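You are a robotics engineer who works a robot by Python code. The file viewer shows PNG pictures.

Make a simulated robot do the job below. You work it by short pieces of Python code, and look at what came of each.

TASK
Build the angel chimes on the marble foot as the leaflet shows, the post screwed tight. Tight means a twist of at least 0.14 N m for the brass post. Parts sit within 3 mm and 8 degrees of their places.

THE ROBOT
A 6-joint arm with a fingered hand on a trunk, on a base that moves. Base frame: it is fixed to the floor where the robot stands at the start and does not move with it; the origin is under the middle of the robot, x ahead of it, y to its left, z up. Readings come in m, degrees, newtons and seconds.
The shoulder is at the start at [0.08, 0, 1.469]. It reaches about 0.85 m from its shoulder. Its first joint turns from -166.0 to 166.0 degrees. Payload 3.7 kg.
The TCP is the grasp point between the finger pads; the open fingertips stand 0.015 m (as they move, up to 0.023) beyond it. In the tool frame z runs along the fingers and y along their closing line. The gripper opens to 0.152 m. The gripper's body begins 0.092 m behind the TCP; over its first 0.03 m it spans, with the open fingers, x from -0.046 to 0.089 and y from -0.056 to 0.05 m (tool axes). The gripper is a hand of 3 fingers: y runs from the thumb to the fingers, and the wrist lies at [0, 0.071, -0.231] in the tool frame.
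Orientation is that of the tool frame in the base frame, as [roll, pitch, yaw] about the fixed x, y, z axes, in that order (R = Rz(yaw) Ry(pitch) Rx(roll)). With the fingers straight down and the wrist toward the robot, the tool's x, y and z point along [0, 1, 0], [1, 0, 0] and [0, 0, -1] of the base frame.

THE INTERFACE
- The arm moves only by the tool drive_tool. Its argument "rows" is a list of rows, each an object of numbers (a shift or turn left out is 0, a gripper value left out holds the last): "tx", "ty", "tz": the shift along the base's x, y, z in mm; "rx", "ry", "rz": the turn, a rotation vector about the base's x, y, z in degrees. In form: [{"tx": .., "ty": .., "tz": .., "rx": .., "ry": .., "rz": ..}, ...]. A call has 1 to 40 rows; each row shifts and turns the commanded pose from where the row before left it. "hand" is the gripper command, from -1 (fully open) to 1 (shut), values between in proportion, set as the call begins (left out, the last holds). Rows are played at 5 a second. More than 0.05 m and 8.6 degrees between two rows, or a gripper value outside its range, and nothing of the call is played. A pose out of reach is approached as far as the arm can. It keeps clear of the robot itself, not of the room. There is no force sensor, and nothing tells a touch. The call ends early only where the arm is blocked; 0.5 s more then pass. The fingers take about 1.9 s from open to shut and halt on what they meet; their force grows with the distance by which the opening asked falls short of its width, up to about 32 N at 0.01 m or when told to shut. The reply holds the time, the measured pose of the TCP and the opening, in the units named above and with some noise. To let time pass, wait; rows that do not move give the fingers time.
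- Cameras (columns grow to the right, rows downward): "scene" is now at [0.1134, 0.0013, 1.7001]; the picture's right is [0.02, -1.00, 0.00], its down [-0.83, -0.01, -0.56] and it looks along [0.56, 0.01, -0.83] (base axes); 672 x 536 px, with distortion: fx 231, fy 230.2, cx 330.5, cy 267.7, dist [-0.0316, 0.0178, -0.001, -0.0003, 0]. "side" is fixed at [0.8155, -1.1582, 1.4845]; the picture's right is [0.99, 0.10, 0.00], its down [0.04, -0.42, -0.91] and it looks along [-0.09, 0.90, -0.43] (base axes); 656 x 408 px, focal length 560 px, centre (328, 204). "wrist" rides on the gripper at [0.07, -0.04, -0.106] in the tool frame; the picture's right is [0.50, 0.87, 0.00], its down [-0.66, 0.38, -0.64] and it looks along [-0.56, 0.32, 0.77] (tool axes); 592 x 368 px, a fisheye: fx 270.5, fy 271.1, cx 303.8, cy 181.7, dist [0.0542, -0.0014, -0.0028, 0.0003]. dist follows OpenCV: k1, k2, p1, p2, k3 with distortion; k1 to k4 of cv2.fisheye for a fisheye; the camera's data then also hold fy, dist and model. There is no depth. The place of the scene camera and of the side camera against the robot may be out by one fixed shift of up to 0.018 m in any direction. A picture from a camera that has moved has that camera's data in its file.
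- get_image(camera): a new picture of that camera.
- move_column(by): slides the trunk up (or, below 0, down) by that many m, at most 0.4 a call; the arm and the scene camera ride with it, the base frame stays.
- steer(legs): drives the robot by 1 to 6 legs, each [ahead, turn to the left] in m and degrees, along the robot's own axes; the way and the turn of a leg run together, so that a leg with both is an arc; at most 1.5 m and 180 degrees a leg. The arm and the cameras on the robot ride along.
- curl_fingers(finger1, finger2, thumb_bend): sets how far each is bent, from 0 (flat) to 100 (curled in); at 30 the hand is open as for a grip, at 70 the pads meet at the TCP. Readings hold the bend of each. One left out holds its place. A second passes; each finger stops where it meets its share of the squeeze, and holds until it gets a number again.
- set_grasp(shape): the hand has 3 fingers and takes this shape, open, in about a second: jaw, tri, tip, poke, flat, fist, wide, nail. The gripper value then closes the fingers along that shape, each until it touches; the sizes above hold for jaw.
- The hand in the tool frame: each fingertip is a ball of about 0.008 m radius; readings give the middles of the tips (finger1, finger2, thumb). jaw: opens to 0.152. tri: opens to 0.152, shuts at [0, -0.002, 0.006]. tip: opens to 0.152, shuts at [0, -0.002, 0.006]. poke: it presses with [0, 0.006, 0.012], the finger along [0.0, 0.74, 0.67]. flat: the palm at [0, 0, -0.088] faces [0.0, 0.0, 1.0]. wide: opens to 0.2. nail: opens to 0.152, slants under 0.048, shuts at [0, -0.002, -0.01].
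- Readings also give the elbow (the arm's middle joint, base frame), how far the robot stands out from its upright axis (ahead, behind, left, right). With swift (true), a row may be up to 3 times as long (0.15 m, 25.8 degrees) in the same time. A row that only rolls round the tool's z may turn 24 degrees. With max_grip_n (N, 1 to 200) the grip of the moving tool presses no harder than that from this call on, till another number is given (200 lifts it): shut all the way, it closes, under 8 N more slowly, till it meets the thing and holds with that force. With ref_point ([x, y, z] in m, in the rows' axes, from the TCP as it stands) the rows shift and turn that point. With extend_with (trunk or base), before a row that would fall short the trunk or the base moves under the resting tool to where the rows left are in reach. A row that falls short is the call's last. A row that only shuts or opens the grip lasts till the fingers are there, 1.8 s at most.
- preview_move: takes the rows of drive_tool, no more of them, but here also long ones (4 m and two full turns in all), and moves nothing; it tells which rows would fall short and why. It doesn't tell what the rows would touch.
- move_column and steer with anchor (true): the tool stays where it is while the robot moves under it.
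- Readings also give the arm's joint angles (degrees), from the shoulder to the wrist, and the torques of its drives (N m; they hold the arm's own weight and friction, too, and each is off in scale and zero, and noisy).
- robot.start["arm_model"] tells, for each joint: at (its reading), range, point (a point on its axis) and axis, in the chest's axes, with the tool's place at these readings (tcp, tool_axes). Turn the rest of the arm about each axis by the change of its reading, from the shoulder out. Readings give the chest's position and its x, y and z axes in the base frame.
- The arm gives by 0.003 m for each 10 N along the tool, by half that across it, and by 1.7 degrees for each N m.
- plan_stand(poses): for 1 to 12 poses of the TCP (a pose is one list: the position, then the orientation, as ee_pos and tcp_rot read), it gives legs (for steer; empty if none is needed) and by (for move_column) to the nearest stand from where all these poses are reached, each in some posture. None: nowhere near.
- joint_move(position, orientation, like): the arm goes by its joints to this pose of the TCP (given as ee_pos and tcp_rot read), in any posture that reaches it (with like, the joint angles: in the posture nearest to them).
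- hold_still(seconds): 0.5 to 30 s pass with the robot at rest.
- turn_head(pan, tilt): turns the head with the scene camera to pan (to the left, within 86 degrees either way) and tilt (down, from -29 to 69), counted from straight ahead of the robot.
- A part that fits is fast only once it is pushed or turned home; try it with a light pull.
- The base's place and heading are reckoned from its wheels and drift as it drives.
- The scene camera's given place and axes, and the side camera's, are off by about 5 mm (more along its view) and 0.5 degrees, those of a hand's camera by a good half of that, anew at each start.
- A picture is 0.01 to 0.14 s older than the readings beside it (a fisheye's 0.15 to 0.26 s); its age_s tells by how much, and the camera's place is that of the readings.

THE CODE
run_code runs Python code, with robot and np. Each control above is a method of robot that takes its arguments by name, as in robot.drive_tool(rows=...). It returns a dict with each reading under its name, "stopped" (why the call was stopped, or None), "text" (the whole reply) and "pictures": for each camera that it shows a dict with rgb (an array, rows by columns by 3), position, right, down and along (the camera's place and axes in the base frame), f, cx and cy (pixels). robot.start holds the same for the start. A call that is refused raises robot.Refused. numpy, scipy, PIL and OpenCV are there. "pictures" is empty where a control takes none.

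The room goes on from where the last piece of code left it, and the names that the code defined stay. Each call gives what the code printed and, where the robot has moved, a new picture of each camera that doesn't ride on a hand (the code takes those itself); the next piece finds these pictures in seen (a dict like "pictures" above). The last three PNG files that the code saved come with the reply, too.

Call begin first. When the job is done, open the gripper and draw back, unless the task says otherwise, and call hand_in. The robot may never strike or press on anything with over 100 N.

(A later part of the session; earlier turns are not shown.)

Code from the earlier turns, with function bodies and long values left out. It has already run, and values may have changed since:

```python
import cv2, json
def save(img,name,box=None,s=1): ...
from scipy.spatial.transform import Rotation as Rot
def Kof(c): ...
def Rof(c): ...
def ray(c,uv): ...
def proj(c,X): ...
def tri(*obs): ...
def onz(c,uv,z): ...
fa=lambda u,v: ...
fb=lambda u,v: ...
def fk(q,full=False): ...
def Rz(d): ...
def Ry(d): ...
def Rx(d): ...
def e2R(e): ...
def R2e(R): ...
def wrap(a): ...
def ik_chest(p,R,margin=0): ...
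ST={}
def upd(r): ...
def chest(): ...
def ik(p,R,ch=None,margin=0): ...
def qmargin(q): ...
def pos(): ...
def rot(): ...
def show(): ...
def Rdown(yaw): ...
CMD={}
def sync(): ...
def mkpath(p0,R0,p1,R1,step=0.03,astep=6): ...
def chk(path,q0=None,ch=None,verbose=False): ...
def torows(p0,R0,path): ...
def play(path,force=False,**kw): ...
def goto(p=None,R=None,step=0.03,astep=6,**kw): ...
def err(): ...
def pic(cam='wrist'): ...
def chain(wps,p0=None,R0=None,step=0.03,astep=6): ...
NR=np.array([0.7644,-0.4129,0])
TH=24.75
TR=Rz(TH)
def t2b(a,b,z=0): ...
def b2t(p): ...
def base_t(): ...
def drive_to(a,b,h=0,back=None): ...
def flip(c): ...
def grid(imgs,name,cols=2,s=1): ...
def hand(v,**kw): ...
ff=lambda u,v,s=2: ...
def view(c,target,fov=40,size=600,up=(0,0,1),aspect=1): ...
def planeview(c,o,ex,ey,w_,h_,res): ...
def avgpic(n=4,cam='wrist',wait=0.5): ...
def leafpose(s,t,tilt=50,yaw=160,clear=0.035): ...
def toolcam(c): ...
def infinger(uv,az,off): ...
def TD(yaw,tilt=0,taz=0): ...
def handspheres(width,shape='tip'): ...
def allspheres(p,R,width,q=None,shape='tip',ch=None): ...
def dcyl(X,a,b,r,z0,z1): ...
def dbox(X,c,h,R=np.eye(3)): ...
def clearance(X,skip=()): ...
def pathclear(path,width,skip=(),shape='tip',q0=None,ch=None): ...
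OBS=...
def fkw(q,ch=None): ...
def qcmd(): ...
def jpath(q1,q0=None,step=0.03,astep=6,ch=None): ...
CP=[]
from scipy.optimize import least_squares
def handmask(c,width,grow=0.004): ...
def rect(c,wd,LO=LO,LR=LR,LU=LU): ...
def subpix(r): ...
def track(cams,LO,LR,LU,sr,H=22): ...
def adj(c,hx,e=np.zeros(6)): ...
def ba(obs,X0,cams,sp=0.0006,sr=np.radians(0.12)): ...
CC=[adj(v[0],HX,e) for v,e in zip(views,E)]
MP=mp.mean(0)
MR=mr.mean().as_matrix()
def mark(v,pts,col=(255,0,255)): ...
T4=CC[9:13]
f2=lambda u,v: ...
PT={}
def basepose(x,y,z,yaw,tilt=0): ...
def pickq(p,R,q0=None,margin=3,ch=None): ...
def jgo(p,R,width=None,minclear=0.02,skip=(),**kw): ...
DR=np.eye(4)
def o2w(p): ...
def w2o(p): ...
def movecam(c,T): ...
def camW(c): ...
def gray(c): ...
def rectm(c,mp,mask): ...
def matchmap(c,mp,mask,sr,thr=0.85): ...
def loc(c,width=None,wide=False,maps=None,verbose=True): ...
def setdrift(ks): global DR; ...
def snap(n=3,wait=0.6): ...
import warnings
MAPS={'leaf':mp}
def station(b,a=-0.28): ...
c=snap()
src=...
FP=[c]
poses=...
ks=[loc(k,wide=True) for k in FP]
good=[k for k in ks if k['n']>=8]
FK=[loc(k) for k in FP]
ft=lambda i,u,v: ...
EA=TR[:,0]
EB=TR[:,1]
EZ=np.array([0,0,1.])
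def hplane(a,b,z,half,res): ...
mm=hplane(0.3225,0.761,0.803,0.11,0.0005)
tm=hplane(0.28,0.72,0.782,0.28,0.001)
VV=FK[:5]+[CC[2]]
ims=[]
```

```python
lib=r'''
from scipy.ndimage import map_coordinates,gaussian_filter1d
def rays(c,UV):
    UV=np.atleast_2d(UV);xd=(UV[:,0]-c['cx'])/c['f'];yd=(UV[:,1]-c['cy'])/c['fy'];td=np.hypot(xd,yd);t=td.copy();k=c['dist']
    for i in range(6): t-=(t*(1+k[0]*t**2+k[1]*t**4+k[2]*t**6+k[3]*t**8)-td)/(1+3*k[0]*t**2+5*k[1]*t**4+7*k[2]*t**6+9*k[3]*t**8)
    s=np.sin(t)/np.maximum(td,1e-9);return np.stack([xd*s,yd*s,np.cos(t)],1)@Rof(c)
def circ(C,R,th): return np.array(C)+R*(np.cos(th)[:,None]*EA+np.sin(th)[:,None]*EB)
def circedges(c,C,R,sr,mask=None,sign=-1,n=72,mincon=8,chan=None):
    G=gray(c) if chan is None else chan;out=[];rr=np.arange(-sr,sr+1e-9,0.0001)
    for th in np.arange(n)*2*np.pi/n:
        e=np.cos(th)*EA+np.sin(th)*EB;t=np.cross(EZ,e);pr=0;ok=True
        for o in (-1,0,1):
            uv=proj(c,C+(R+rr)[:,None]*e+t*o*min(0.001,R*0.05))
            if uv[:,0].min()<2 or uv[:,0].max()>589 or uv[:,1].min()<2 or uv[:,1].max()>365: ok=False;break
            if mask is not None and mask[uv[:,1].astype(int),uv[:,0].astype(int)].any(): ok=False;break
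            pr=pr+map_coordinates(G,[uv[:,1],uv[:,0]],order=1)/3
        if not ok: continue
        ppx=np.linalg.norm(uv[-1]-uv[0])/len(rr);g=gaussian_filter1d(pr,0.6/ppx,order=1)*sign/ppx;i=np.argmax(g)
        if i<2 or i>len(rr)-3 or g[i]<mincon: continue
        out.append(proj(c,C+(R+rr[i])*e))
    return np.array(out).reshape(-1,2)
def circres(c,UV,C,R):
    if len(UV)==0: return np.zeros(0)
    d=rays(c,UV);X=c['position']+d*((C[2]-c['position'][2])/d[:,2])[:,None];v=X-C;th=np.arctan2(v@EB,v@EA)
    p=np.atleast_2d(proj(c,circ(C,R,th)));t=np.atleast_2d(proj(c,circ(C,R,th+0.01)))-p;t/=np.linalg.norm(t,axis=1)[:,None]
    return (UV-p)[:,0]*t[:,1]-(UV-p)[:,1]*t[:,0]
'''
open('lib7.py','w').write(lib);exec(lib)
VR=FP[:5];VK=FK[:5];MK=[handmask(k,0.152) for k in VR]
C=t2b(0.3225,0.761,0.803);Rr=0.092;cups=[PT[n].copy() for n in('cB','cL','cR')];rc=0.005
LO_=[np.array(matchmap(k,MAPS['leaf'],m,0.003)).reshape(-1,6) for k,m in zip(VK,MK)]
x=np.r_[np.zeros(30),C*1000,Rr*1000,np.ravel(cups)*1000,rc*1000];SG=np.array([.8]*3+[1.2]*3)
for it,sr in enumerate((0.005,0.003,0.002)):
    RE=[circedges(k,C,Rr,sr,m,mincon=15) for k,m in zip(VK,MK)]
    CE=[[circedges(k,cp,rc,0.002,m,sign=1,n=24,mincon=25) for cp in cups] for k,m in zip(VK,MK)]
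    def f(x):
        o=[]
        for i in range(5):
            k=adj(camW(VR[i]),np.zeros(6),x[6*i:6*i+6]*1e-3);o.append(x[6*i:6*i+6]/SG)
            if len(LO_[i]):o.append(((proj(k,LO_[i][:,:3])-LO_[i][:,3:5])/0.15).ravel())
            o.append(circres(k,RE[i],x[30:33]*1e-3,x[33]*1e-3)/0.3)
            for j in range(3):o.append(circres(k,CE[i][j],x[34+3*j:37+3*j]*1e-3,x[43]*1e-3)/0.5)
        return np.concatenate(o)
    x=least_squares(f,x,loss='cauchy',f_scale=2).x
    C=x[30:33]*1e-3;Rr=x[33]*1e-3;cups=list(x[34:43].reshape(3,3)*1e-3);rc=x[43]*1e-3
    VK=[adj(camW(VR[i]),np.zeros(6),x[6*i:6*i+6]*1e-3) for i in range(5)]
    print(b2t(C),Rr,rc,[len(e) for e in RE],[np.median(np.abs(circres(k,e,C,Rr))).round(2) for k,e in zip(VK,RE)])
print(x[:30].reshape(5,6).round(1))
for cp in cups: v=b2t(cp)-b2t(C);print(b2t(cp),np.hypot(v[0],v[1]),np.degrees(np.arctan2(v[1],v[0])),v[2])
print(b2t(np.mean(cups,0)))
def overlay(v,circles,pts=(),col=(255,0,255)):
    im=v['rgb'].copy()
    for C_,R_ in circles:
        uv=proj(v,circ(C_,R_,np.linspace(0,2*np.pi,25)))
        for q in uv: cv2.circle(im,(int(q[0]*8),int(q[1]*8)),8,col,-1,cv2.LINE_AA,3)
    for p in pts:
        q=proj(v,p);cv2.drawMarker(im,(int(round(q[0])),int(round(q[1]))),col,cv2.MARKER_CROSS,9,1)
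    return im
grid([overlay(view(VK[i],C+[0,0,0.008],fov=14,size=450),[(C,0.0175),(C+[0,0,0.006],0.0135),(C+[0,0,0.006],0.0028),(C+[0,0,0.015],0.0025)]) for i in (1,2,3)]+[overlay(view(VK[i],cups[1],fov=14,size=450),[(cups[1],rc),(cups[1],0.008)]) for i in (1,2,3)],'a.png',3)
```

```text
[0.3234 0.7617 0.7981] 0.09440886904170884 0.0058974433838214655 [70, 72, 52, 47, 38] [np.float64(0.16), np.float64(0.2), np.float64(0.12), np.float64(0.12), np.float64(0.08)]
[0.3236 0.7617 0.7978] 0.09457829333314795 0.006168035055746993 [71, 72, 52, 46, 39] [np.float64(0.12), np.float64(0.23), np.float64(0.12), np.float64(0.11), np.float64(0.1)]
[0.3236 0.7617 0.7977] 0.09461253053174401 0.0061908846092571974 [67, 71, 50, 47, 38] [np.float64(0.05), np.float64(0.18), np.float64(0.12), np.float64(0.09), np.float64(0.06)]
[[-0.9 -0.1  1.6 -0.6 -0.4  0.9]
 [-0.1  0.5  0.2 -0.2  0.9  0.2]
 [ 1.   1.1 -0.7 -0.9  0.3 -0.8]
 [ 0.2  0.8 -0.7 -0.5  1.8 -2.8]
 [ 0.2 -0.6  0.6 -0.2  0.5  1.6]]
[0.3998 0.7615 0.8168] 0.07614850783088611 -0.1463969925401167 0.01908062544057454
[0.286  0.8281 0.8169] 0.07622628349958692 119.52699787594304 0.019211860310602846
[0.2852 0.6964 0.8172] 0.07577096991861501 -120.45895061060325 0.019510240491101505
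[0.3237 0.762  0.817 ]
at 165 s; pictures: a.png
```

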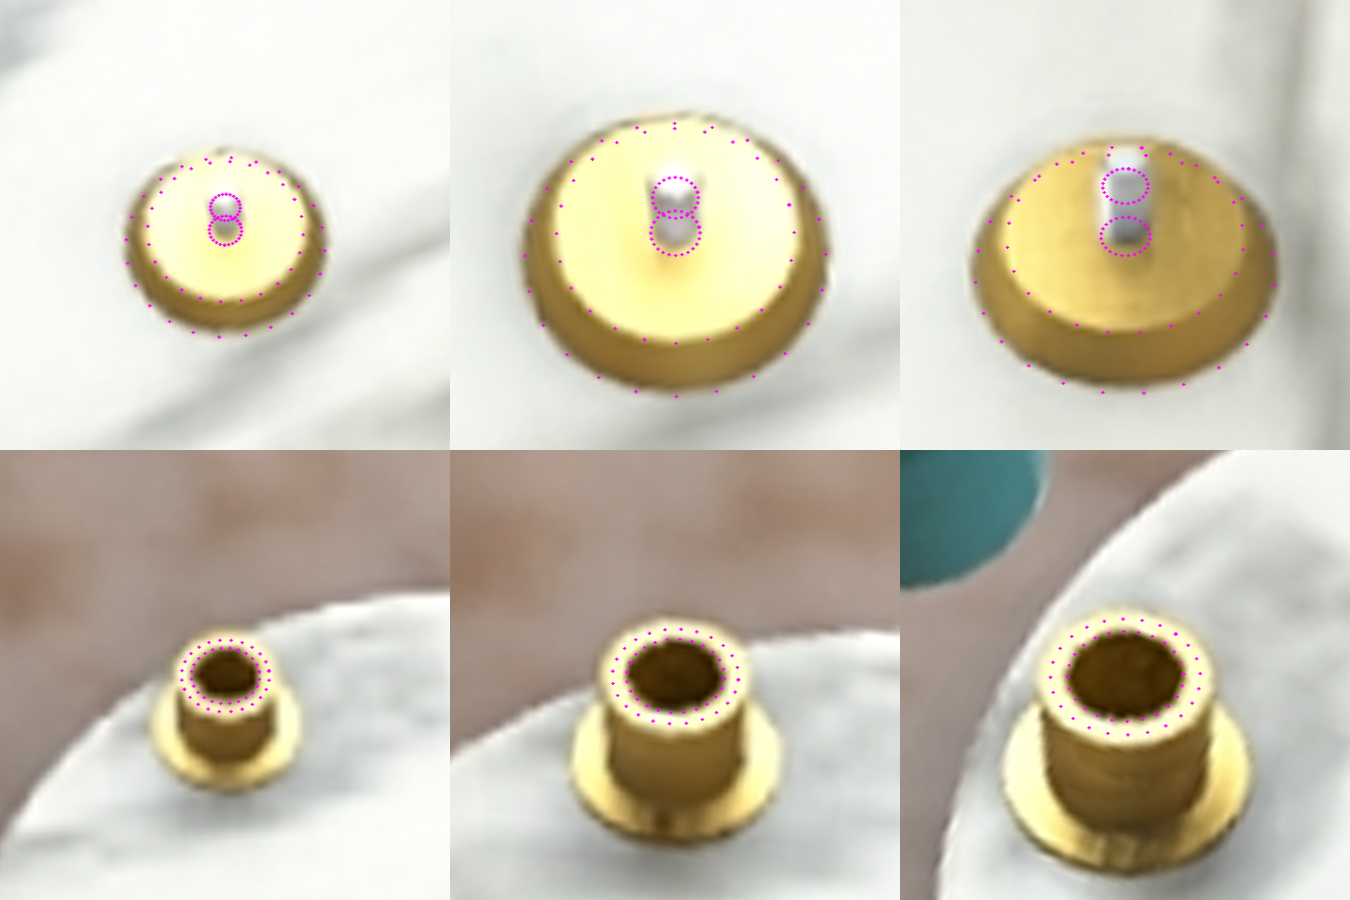

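```python
FOOT=dict(C=C.copy(),R=Rr,ang=-0.36)
def cup(i): a=np.radians(FOOT['ang']+120*i);return np.r_[(FOOT['C']+0.076*(np.cos(a)*EA+np.sin(a)*EB))[:2],0.817]
def mkmarble(ks):
    ct=b2t(FOOT['C']);mm=hplane(ct[0],ct[1],0.7984,0.11,0.0005);mm.update(blur=2,H=18,sig=0.35)
    st=[]
    for k in ks:
        I,M=rectm(k,mm,handmask(k['raw'],k['raw'].get('width',0.152)));st.append(np.where(M,I/np.percentile(I[M],80)*220,np.nan))
    with warnings.catch_warnings():
        warnings.simplefilter('ignore');img=np.nan_to_num(np.nanmean(st,0),nan=150).astype(np.float32)
    mm['img']=cv2.GaussianBlur(img,(0,0),1.8);m=np.zeros(img.shape,np.uint8);cv2.circle(m,(220,220),160,1,-1);cv2.circle(m,(220,220),68,0,-1)
    for i in range(3):
        v=cup(i)-mm['o'];cv2.circle(m,(int(v@mm['ex']/0.0005),int(v@mm['ey']/0.0005)),62,0,-1)
    mm['feats']=cv2.goodFeaturesToTrack(mm['img'],16,0.002,20,mask=m,blockSize=25)[:,0].astype(int);return mm
for k,r_ in zip(VK,VR):k['raw']=r_
MAPS['marble']=mkmarble(VK[1:4]);print(MAPS['marble']['feats'].tolist())
lib=r'''
def loc(c,width=None,wide=False,maps=None,verbose=True,rim=True,extra=None):
    c0=camW(c);mask=handmask(c,c.get('width',0.152) if width is None else width);k=c0
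    if extra is not None: mask=mask|extra
    SG=np.array([20,20,1,1.5,1.5,30] if wide else [.8]*3+[1.2]*3);x=np.zeros(6);s=None
    maps=list(MAPS) if maps is None else maps
    for sr,fs in ([(0.02,8),(0.005,3),(0.003,2),(0.002,2)] if wide else [(0.005,4),(0.002,2)]):
        O=np.array(sum([matchmap(k,MAPS[m],mask,sr,0.9 if m=='marble' else 0.85) for m in maps],[])).reshape(-1,6)
        RE=circedges(k,FOOT['C'],FOOT['R'],min(sr,0.01),mask,mincon=15) if rim and np.linalg.norm(k['position']-FOOT['C'])<0.5 else np.zeros((0,2))
        if len(O)<3 and len(RE)<10:
            print('loc: too few features');k=dict(k);k['n']=0;break
        def f(x):
            kk=adj(c0,np.zeros(6),x*1e-3)
            return np.r_[((proj(kk,O[:,:3])-O[:,3:5])/O[:,5:6]).ravel() if len(O) else [],circres(kk,RE,FOOT['C'],FOOT['R'])/0.35]
        if sr>0.004: x=least_squares(lambda x:np.r_[f(x),x/SG],x,loss='soft_l1',f_scale=2).x
        for it in range(4):
            e=np.abs(f(x));w_=1/np.sqrt(1+(e/max(fs,2*np.median(e)))**4)
            s=least_squares(lambda x:np.r_[f(x)*w_,x/SG],x);x=s.x
        k=adj(c0,np.zeros(6),x*1e-3);k['n']=len(O)+len(RE)//4;k['rms']=np.median(np.abs(f(x)));k['sd']=np.sqrt(np.diag(np.linalg.inv(s.jac.T@s.jac)))
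    k['Rt']=Rof(k).T@MR;k['pt']=k['position']-k['Rt']@MP;k['raw']=c
    if verbose and 'rms' in k: print('loc',len(O),len(RE),'med %.2f'%k['rms'],'corr',x.round(1),'sd',k['sd'].round(1))
    return k
'''
open('lib8.py','w').write(lib);exec(lib)
for k in FP[:5]:loc(k)
goto(t2b(0.26,0.70,1.06));jgo(*basepose(0.52,0,1.09,-135))
r=station(0.13,-0.27);show()
c=snap();k=loc(c,wide=True);save(flip(c),'b.png',None,2)
```

```text
[[89, 214], [340, 171], [361, 208], [324, 148], [376, 188], [307, 235], [328, 105], [101, 233], [277, 358], [128, 349], [314, 207], [338, 133], [308, 90], [273, 278], [281, 313], [299, 135]]
loc 28 68 med 0.18 corr [-0.9 -0.1  1.6 -0.4 -0.4  0.7] sd [0.3 0.3 0.2 0.6 0.9 0.6]
loc 16 71 med 0.36 corr [-0.1  0.3  0.4 -0.1  0.8  0.1] sd [0.3 0.3 0.3 1.  1.  1. ]
loc 15 50 med 0.42 corr [ 1.2  1.1 -0.6 -0.8  0.6 -0.3] sd [0.2 0.2 0.1 0.9 1.  0.8]
loc 32 46 med 0.32 corr [ 0.   0.8 -0.8 -0.5  1.2 -2.6] sd [0.1 0.2 0.1 0.4 0.5 0.4]
loc 25 38 med 0.31 corr [ 0.  -0.5  0.6 -0.4  0.5  1.4] sd [0.2 0.2 0.2 0.6 0.7 0.7]
Traceback (most recent call last):
  File "code30", line 42, in <module>
    goto(t2b(0.26,0.70,1.06));jgo(*basepose(0.52,0,1.09,-135))
    ~~~~^^^^^^^^^^^^^^^^^^^^^
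RuntimeError: path: no ik at 1/4
at 165 s; pictures: none, as the robot has not moved
```

```python
jgo(*basepose(0.52,0,1.09,-135))
r=station(0.13,-0.27);show()
c=snap();k=loc(c,wide=True);save(flip(c),'b.png',None,2)
```

```text
legs [[-0.028, 0.0], [0.0, -87.062], [0.529, 0.0], [0.0, 90.0], [0.04, 0.0]]
base [-0.242  0.137  1.35 ] None
t 183.1 pos [0.949, -0.1634, 1.0972] rot [-180.0, 0.1, -109.2] w 0.1506 q [-7.6, 24.0, 0.0, 108.9, -31.8, -103.5, -142.8] base [0.4872, -0.3893, 26.1] chz 1.4749 stopped None
loc 59 0 med 0.25 corr [-8.6 -2.8 -0.1  0.7  0.4 -8.1] sd [0.3 0.2 0.3 0.6 0.7 0.5]
at 184 s; pictures: scene, side, b.png
```

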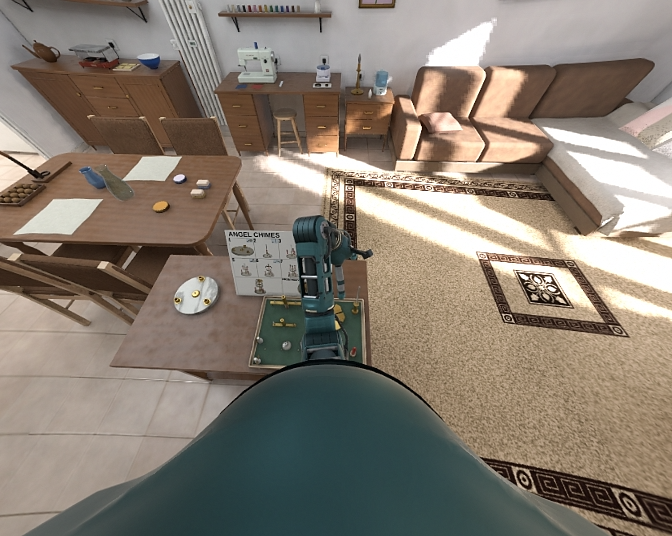

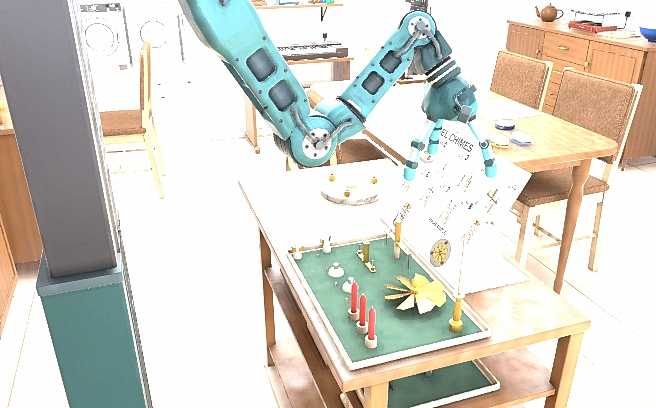

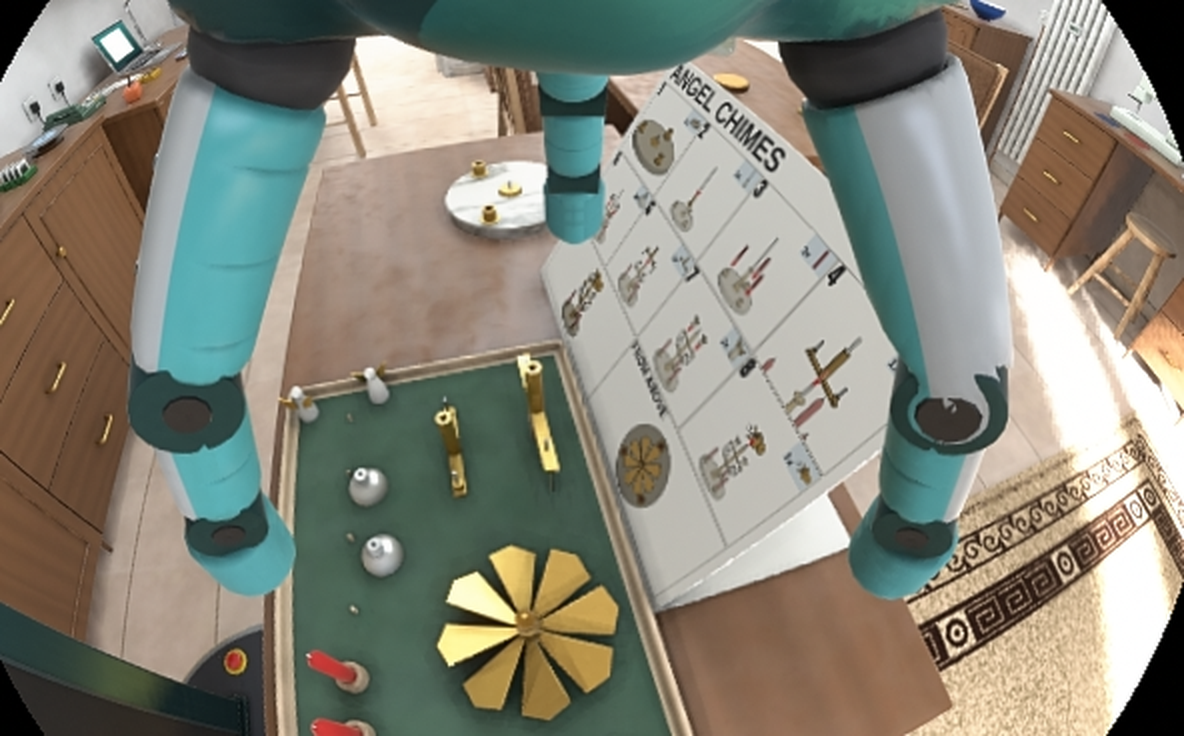

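```python
setdrift([k])
lib=r'''
def clearance(X,skip=()):
    Pw=X[:,:3]@DR[:3,:3].T+DR[:3,3];X=np.c_[(Pw-NR)@TR,X[:,3]];out={}
    for n,o in OBS.items():
        if any(n.startswith(s) for s in skip): continue
        out[n]=(dcyl(X,*o[1:]) if o[0]=='c' else dbox(X,*o[1:])).min()
    n=min(out,key=out.get);return out[n],n
def O(p,R): return w2o(p),DR[:3,:3].T@R
def baseW():
    x,y,h=ST['robot x, y, heading'];p=b2t(o2w([x,y,0]));return p[0],p[1],wrap(h-TH+Rot.from_matrix(DR[:3,:3]).as_rotvec(degrees=True)[2])
def leg(d,t):
    r=upd(robot.steer(legs=[[float(d),float(t)]]));sync()
    if r['stopped']: raise RuntimeError('steer stopped: %s'%r['stopped'])
def turnto(h,tol=0.8):
    for i in range(3):
        e=wrap(h-baseW()[2])
        if abs(e)<tol: break
        leg(0,e)
def station(b,a=-0.275,h=0):
    a0,b0,h0=baseW()
    if a0>-0.31: leg(-0.32-a0,0)
    a0,b0,h0=baseW();at=min(a0,-0.315) if a0>-0.34 else -0.33
    ang=np.degrees(np.arctan2(b-b0,at-a0));d=np.hypot(b-b0,at-a0)
    if b>b0: ang=wrap(ang+180);d=-d
    turnto(ang);leg(d,0);print('mid',np.round(baseW(),3))
    turnto(h);leg((a-baseW()[0])/np.cos(np.radians(h)),0);print('base',np.round(baseW(),3))
def travel(p,R,width=None,minclear=0.02,skip=(),tries=60,step=0.03,astep=6,q1=None,shape='tip',**kw):
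    """to a pose in the map frame by a clear way"""
    p,R=O(np.array(p,float),R);width=ST['gripper_width'] if width is None else width;q0=qcmd();q1=pickq(p,R) if q1 is None else q1
    end=clearance(allspheres(p,R,width,q1,shape),skip);st=clearance(allspheres(CMD['p'],CMD['R'],width,q0,shape),skip)
    if end[0]<0.003: raise RuntimeError('end clearance %s'%(end,))
    need=min(minclear,end[0]-0.002,st[0]-0.002)
    path=mkpath(CMD['p'],CMD['R'],p,R,step,astep);ok,msg,q=chk(path)
    if ok and np.abs(q-q1).max()<5 and pathclear(path,width,skip,shape)[0]>=need: return play(path,**kw)
    rg=np.random.default_rng(0)
    for t in range(tries):
        if t==0: path=jpath(q1,q0,step,astep)
        else:
            pm=(CMD['p']+p)/2+np.r_[rg.normal(0,0.06,2),rg.uniform(0.03,0.2)];Rm=Rot.from_rotvec(rg.normal(0,0.3,3)).as_matrix()@fkw((q0+q1)/2)[1]
            so=[q for q in ik(pm,Rm,margin=4) if q[3]>20 and q[5]<-15]
            if not so: continue
            qm=min(so,key=lambda s:np.abs(s-(q0+q1)/2).sum());path=jpath(qm,q0,step,astep)+jpath(q1,qm,step,astep)
        path[-1]=(p,R)
        if chk(path)[0] and pathclear(path,width,skip,shape)[0]>=need: return play(path,**kw)
    raise RuntimeError('no way found')
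'''
open('lib9.py','w').write(lib);exec(lib)
OBS['post']=('c',0.2656,0.0614,0.004,0.78,1.005);OBS['postb']=('c',0.2656,0.0614,0.014,0.78,0.875)
OBS['tray']=('b',np.array([0.172,0.24,0.785]),np.array([0.15,0.22,0.012]));OBS['small']=('b',np.array([0.1,0.34,0.8]),np.array([0.06,0.11,0.028]))
hand(0.9)
PP=[]
for a,b,z,yaw,tl,az in [(0.25,0.01,0.90,-135,25,80),(0.215,0.045,0.92,165,25,0),(0.225,0.04,0.99,175,30,20),(0.25,0.015,1.0,-130,25,70)]:
    try:
        travel(t2b(a,b,z),TD(yaw,tl,az));PP.append(loc(snap(),rim=False));print(ST['joint angles'])
    except RuntimeError as e: print(a,b,z,yaw,e)
grid([flip(k) for k in PP],'a.png',2,1.3)
```

```text
drift at tool mm [-7.6647 -5.8004  0.2652] rot deg [ 0.0146 -0.0064 -0.7506]
loc 11 0 med 0.35 corr [ 1.   1.2  0.9  0.6 -0.4 -0.7] sd [0.4 0.6 0.4 1.  1.1 0.9]
[27.9, 17.0, 0.0, 73.8, 9.7, -60.1, -157.6]
loc 14 0 med 0.29 corr [ 1.7  0.3  0.3 -0.1  0.2 -2.4] sd [0.5 0.6 0.5 0.8 1.  0.8]
[5.7, 0.9, 0.0, 97.5, -37.6, -83.3, -71.9]
loc 17 0 med 0.24 corr [ 0.9  0.9 -0.8 -1.2 -1.1 -1.5] sd [0.4 0.3 0.3 0.7 0.7 0.7]
[14.6, 1.2, 0.0, 112.3, -23.9, -84.6, -93.1]
loc: too few features
[28.3, 14.4, 0.0, 97.9, 12.2, -76.0, -158.2]
at 202 s; pictures: scene, side, a.png
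```

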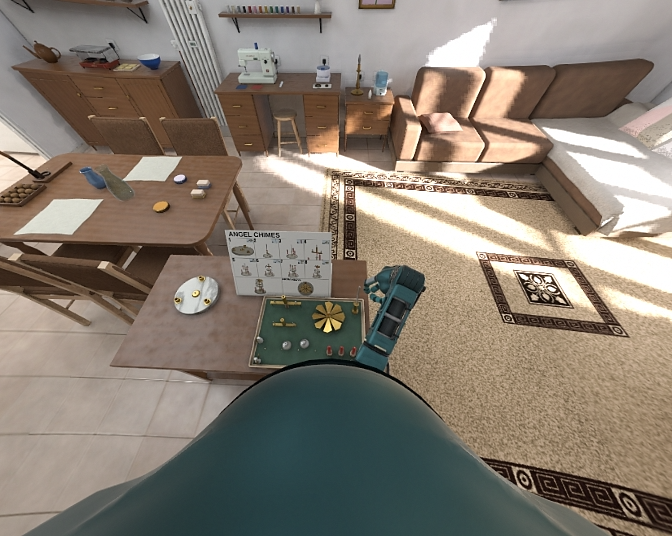

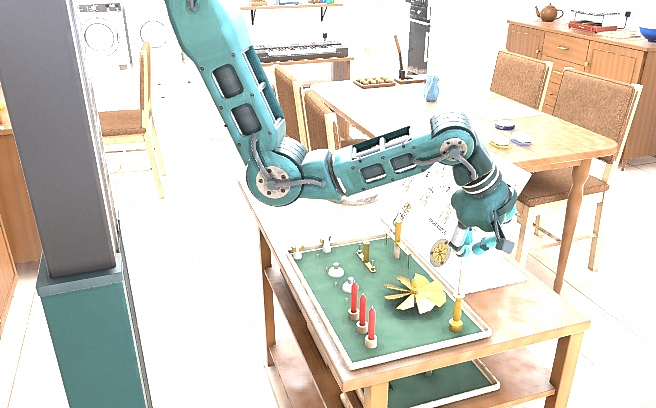

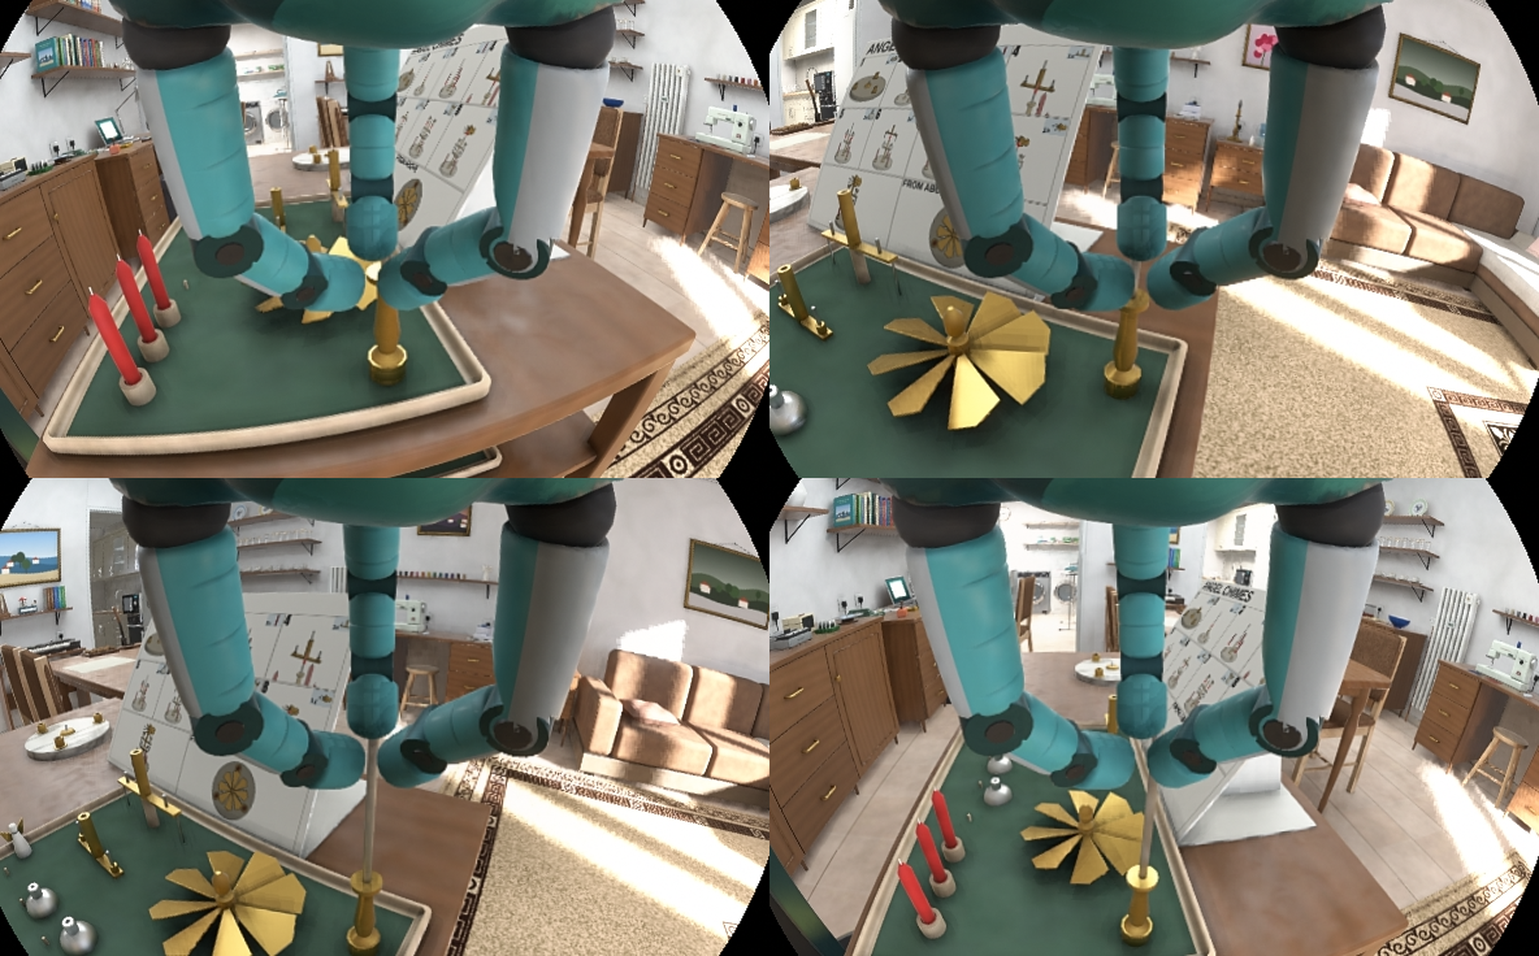

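```python
lib=r'''
def sideview(k,P,z0,z1,half=0.02,res=0.0002,ticks=0.01,line=True):
    d=np.array(P[:2])-k['position'][:2];d=np.r_[d/np.linalg.norm(d),0];ex=np.cross(d,EZ)
    im=planeview(k,np.r_[P[:2],z1]-ex*half,ex,-EZ,2*half,z1-z0,res).copy();u=int(round(half/res))
    for z in np.arange(np.ceil(z0/ticks)*ticks,z1,ticks):
        v=int(round((z1-z)/res));cv2.line(im,(0,v),(8,v),(255,0,255),1);cv2.putText(im,'%d'%round(z*1000),(10,v+4),0,0.35,(255,0,255),1)
        if line:
            cv2.line(im,(u,v-3),(u,v+3),(0,0,255),1)
            for s in np.arange(0.005,half,0.005):
                for sg in(-1,1): cv2.circle(im,(int(round(u+sg*s/res)),v),1,(0,255,255),-1)
    return im
'''
open('lib10.py','w').write(lib);exec(lib)
setdrift(PP[:3]);PP=[loc(k['raw'],rim=False) for k in PP]
Pp=t2b(0.2656,0.0614)
grid([sideview(k,Pp,0.765,1.015,0.025,0.00022) for k in PP+[T4[0],T4[2]]],'a.png',6)
```

```text
drift at tool mm [-7.9896 -5.6485  0.3932] rot deg [ 0.0014 -0.0318 -0.8386]
loc 10 0 med 0.26 corr [-0.2  0.8  0.8  0.5 -0.3  0.5] sd [0.4 0.6 0.4 1.  1.1 0.9]
loc 13 0 med 0.23 corr [ 0.5  0.   0.2 -0.   0.2 -0.7] sd [0.5 0.7 0.5 0.9 1.1 0.9]
loc 17 0 med 0.17 corr [-0.3  0.2 -0.8 -1.2 -0.5 -0. ] sd [0.4 0.3 0.3 0.7 0.7 0.7]
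loc 11 0 med 0.25 corr [ 0.2 -0.3 -1.1 -0.6  0.4 -0.3] sd [0.4 0.6 0.5 0.9 1.1 0.8]
at 202 s; pictures: a.png
```

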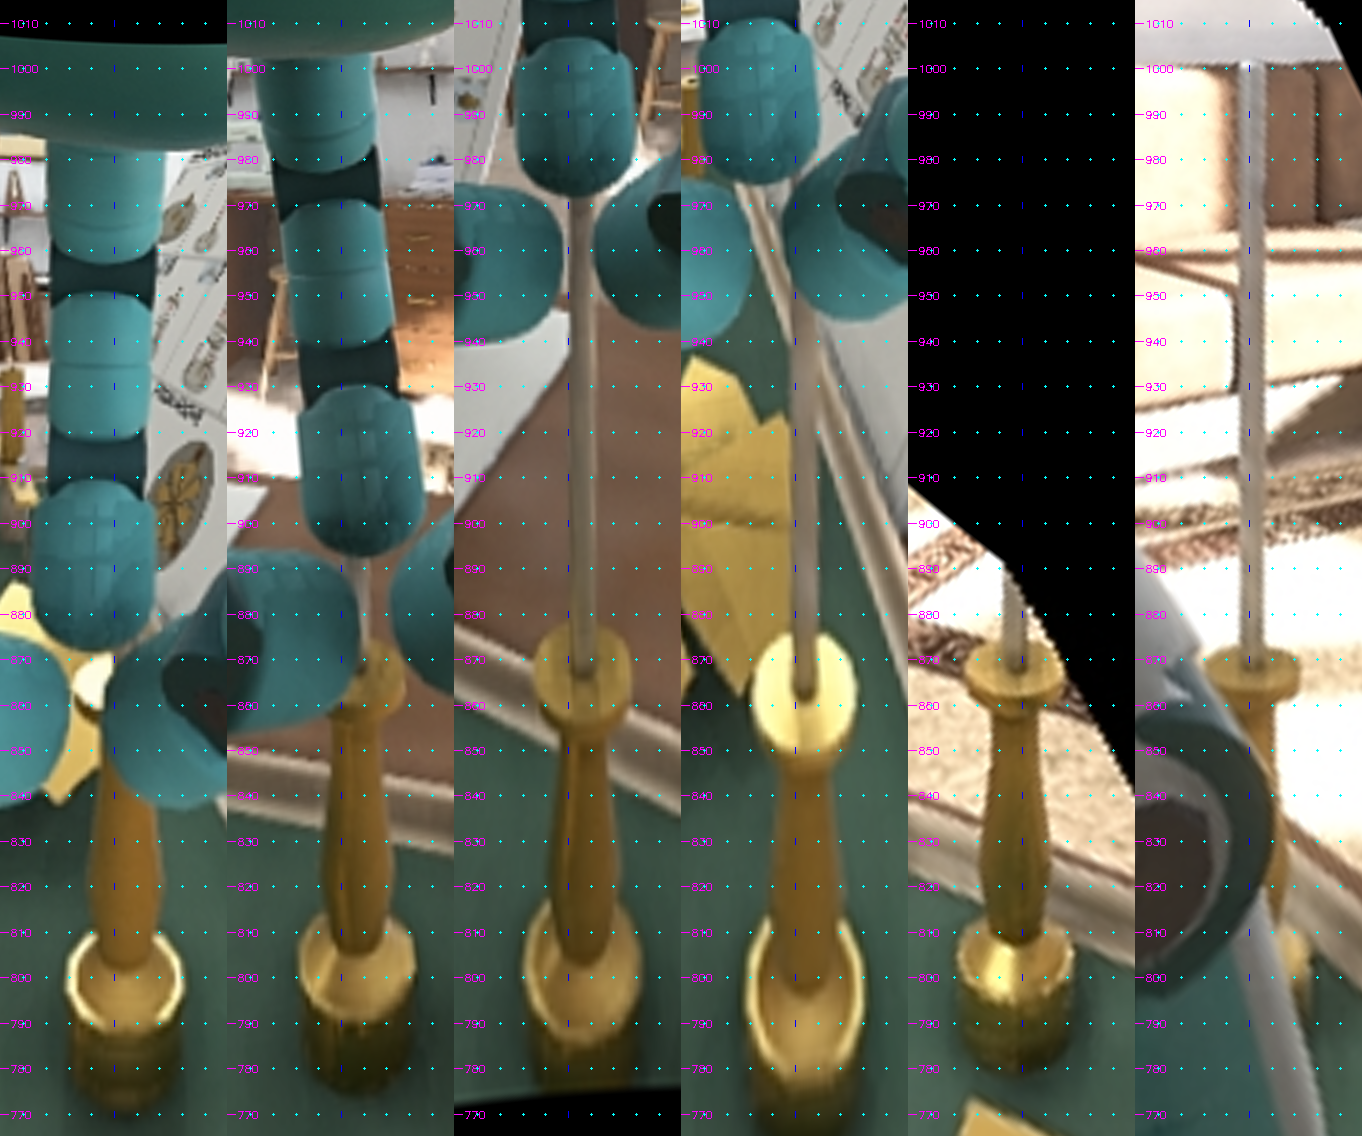

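```python
lib=r'''
def sil(k,P,z0,z1,r,sr=0.004,dr=0.0008,axis=None):
    """lateral offset of an upright cylinder's silhouette at P; returns ex, offset, radius, score"""
    ax=EZ if axis is None else axis;Pm=np.r_[P[:2],0] if axis is None else np.array(P)
    d=Pm+ax*(z0+z1)/2-k['position'];ex=np.cross(d,ax);ex/=np.linalg.norm(ex);res=0.00005;half=r+sr+dr+0.002
    s=np.arange(-half,half,res);zz=np.linspace(z0,z1,12);X=Pm+s[None,:,None]*ex+zz[:,None,None]*ax
    uv=proj(k,X.reshape(-1,3))
    if uv[:,0].min()<0 or uv[:,0].max()>591 or uv[:,1].min()<0 or uv[:,1].max()>367: return None
    pr=np.stack([map_coordinates(k['rgb'][...,i].astype(float),[uv[:,1],uv[:,0]],order=1).reshape(12,-1).mean(0) for i in range(3)],1)
    px=np.linalg.norm(d)/275/res;g=np.linalg.norm(gaussian_filter1d(pr,0.5*px,axis=0,order=1),axis=1)*px;best=(-1,0,0)
    oo=np.arange(-sr,sr,res)
    for rr in np.arange(r-dr,r+dr+1e-9,res):
        sc=np.sqrt(np.interp(oo-rr,s,g)*np.interp(oo+rr,s,g));i=np.argmax(sc)
        if sc[i]>best[0]: best=(sc[i],oo[i],rr)
    return ex,best[1],best[2],best[0]
def axisfit(items,P,verbose=True,prior=0.02):
    A=[];b=[];rs=[]
    for k,z0,z1,r in items:
        s=sil(k,P,z0,z1,r)
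        if s is None: continue
        A.append(s[0][:2]);b.append(s[1]);rs.append((round(s[2]*1000,1),int(s[3])))
    A=np.array(A);b=np.array(b);x=least_squares(lambda x:np.r_[(A@x-b*1000)/0.3,x*prior],np.zeros(2),loss='cauchy' if len(b)>3 else 'linear',f_scale=3).x
    x=least_squares(lambda x:np.r_[(A@x-b*1000)/0.3,x*prior],x,loss='cauchy',f_scale=1.5).x*1e-3
    if verbose: print('offs',(b*1000).round(1),'res',((A@x-b)*1000).round(1),rs)
    return np.r_[np.array(P[:2])+x,0]
'''
open('lib11.py','w').write(lib);exec(lib)
it=[(PP[0],0.815,0.83,0.0078),(PP[1],0.82,0.835,0.0078),(PP[2],0.82,0.835,0.0078),(PP[3],0.815,0.83,0.0078),(T4[0],0.822,0.835,0.0078),(PP[2],0.89,0.93,0.0028),(PP[3],0.88,0.9,0.0028),(T4[2],0.93,0.95,0.0028),(T4[2],0.975,0.995,0.0028)]
for i in range(2): Pp=axisfit(it,Pp);print(b2t(Pp))
grid([sideview(k,Pp,0.765,0.885,0.02,0.00015) for k in PP+[T4[0]]],'a.png',6)
```

```text
offs [ 2.5  3.8  3.6  2.7 -1.6  3.2  2.  -0.1 -3.9] res [ 0.3 -1.  -0.5  0.1  0.7 -0.1  0.8  0.8  4.6] [(np.float64(7.9), 18), (np.float64(7.8), 21), (np.float64(7.8), 18), (np.float64(7.7), 15), (np.float64(7.5), 74), (np.float64(3.0), 15), (np.float64(3.1), 32), (np.float64(3.6), 133), (np.float64(2.0), 48)]
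[0.2679 0.059  0.    ]
offs [-0.3  1.1  0.5 -0.1 -0.7  0.1 -0.9 -0.8 -4. ] res [ 0.4 -1.2 -0.6  0.2  0.4 -0.2  1.   0.6  3.8] [(np.float64(7.8), 17), (np.float64(7.8), 21), (np.float64(7.7), 18), (np.float64(8.2), 17), (np.float64(7.3), 82), (np.float64(3.1), 15), (np.float64(3.1), 33), (np.float64(3.6), 132), (np.float64(2.0), 44)]
[0.268  0.0591 0.    ]
at 202 s; pictures: a.png
```

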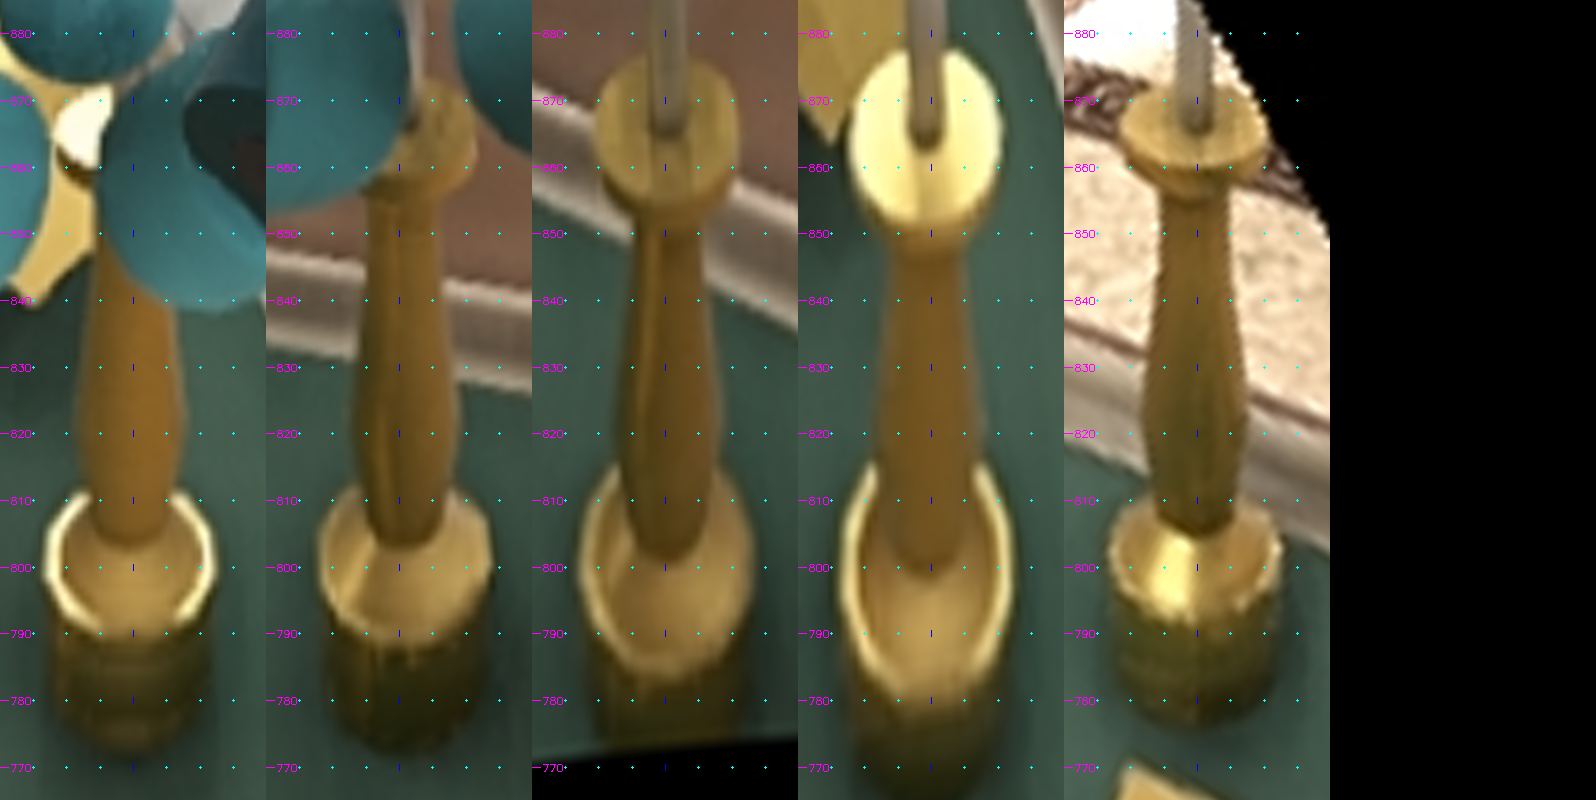

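```python
lib=r'''
def gw(p=None,R=None,**kw):
    pc,Rc=cmdW();p=pc if p is None else np.array(p,float);R=Rc if R is None else R
    return goto(*O(p,R),**kw)
def cmdW(): return o2w(CMD['p']),DR[:3,:3]@CMD['R']
def rel(d=(0,0,0),rv=(0,0,0),about=None,**kw):
    Rr_=Rot.from_rotvec(rv,degrees=True).as_matrix();p=CMD['p']+np.array(d,float)
    if about is not None: p=p+Rr_@(-np.array(about))+np.array(about)
    return goto(p,Rr_@CMD['R'],**kw)
def setw(wd,**kw): return hand(np.clip(1-2*wd/0.152,-1,1),**kw)
def servo(p,R,n=2,tol=0.0006,rtol=0.25,**kw):
    for i in range(n+1):
        k=loc(snap(),**kw);d=np.array(p)-k['pt'];rv=Rot.from_matrix(R@k['Rt'].T).as_rotvec(degrees=True)
        print('  err mm',(TR.T@d*1000).round(1),'deg',(TR.T@rv).round(2))
        if i==n or (np.linalg.norm(d)<tol and np.linalg.norm(rv)<rtol): break
        if np.linalg.norm(d)>0.008: raise RuntimeError('servo error too large')
        rel(d,rv)
    return k
'''
open('lib12.py','w').write(lib);exec(lib)
OBS['post']=('c',0.268,0.059,0.003,0.78,1.0);OBS['postb']=('c',0.268,0.059,0.013,0.78,0.868)
for yaw in(-120,-150,-180,-210):
    print(yaw,[q.round(0) for z in (0.94,1.04) for q in ik(*O(np.r_[Pp[:2],z],TD(yaw)))])
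travel(np.r_[Pp[:2],1.04],TD(-125));setw(0.05)
gw(np.r_[Pp[:2],0.96],step=0.015)
k1=servo(np.r_[Pp[:2],0.96],TD(-125),n=1,rim=False)
gw(R=Rz(-60)@cmdW()[1]);k2=servo(np.r_[Pp[:2],0.96],TD(-185),n=1,rim=False)
grid([flip(k1),flip(k2)],'a.png',1,2)
for k in(k1,k2):
    for z0,z1,r in((0.82,0.83,0.0078),(0.885,0.91,0.003),(0.93,0.95,0.003),(0.975,0.99,0.003)): 
        s=sil(k,Pp,z0,z1,r,0.003);print(z0,TR.T@s[0],np.round(s[1:],4))
```

```text
-120 [array([   8.,   14.,    0.,   88.,  -16.,  -65., -155.]), array([   8.,   18.,    0.,  104.,  -15.,  -85., -161.])]
-150 [array([   4.,   18.,    0.,   82.,  -34.,  -78., -122.]), array([   4.,   22.,    0.,   98.,  -33.,  -95., -133.])]
-180 [array([  2.,  25.,   0.,  71., -40., -93., -95.]), array([   2.,   27.,    0.,   89.,  -43., -109., -108.])]
-210 [array([   3.,   32.,    0.,   58.,  -37., -107.,  -68.])]
loc 5 0 med 0.30 corr [-0.3  0.2  0.1  0.3  0.5  0.2] sd [0.4 0.6 0.5 1.  1.1 1.1]
  err mm [ 3.2 -0.1 -2.3] deg [0.   0.24 0.08]
loc 6 0 med 0.15 corr [-0.8 -0.1 -0.5 -0.5  0.6  0.5] sd [0.4 0.6 0.5 1.  1.1 1. ]
  err mm [0.8 0.8 0.5] deg [-0.06 -0.17 -0.37]
loc 7 0 med 0.45 corr [ 0.5 -0.2 -0.4 -1.  -0.5 -0.5] sd [0.5 0.8 0.6 0.8 1.1 0.9]
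  err mm [-0.2  0.7  1.9] deg [-0.05 -0.08 -0.21]
loc: too few features
  err mm [ 0.5 -0.9 -0.4] deg [-0.15 -0.02 -0.21]
0.82 [ 0.9968 -0.0796  0.    ] [ 0.0029  0.007  14.7043]
0.885 [ 0.9968 -0.0796  0.    ] [-0.0005  0.003  22.3437]
0.93 [ 0.9968 -0.0796  0.    ] [-0.0009  0.0031 20.176 ]
0.975 [ 0.9968 -0.0796  0.    ] [-0.0007  0.003  13.3984]
0.82 [ 0.4224 -0.9064  0.    ] [ 0.0013  0.0086 33.0227]
0.885 [ 0.4224 -0.9064  0.    ] [ 0.0001  0.0027 15.7247]
0.93 [ 0.4224 -0.9064  0.    ] [ 0.0009  0.0025 11.2802]
0.975 [ 0.4224 -0.9064  0.    ] [ 0.0002  0.0031 18.9911]
at 212 s; pictures: scene, side, a.png
```

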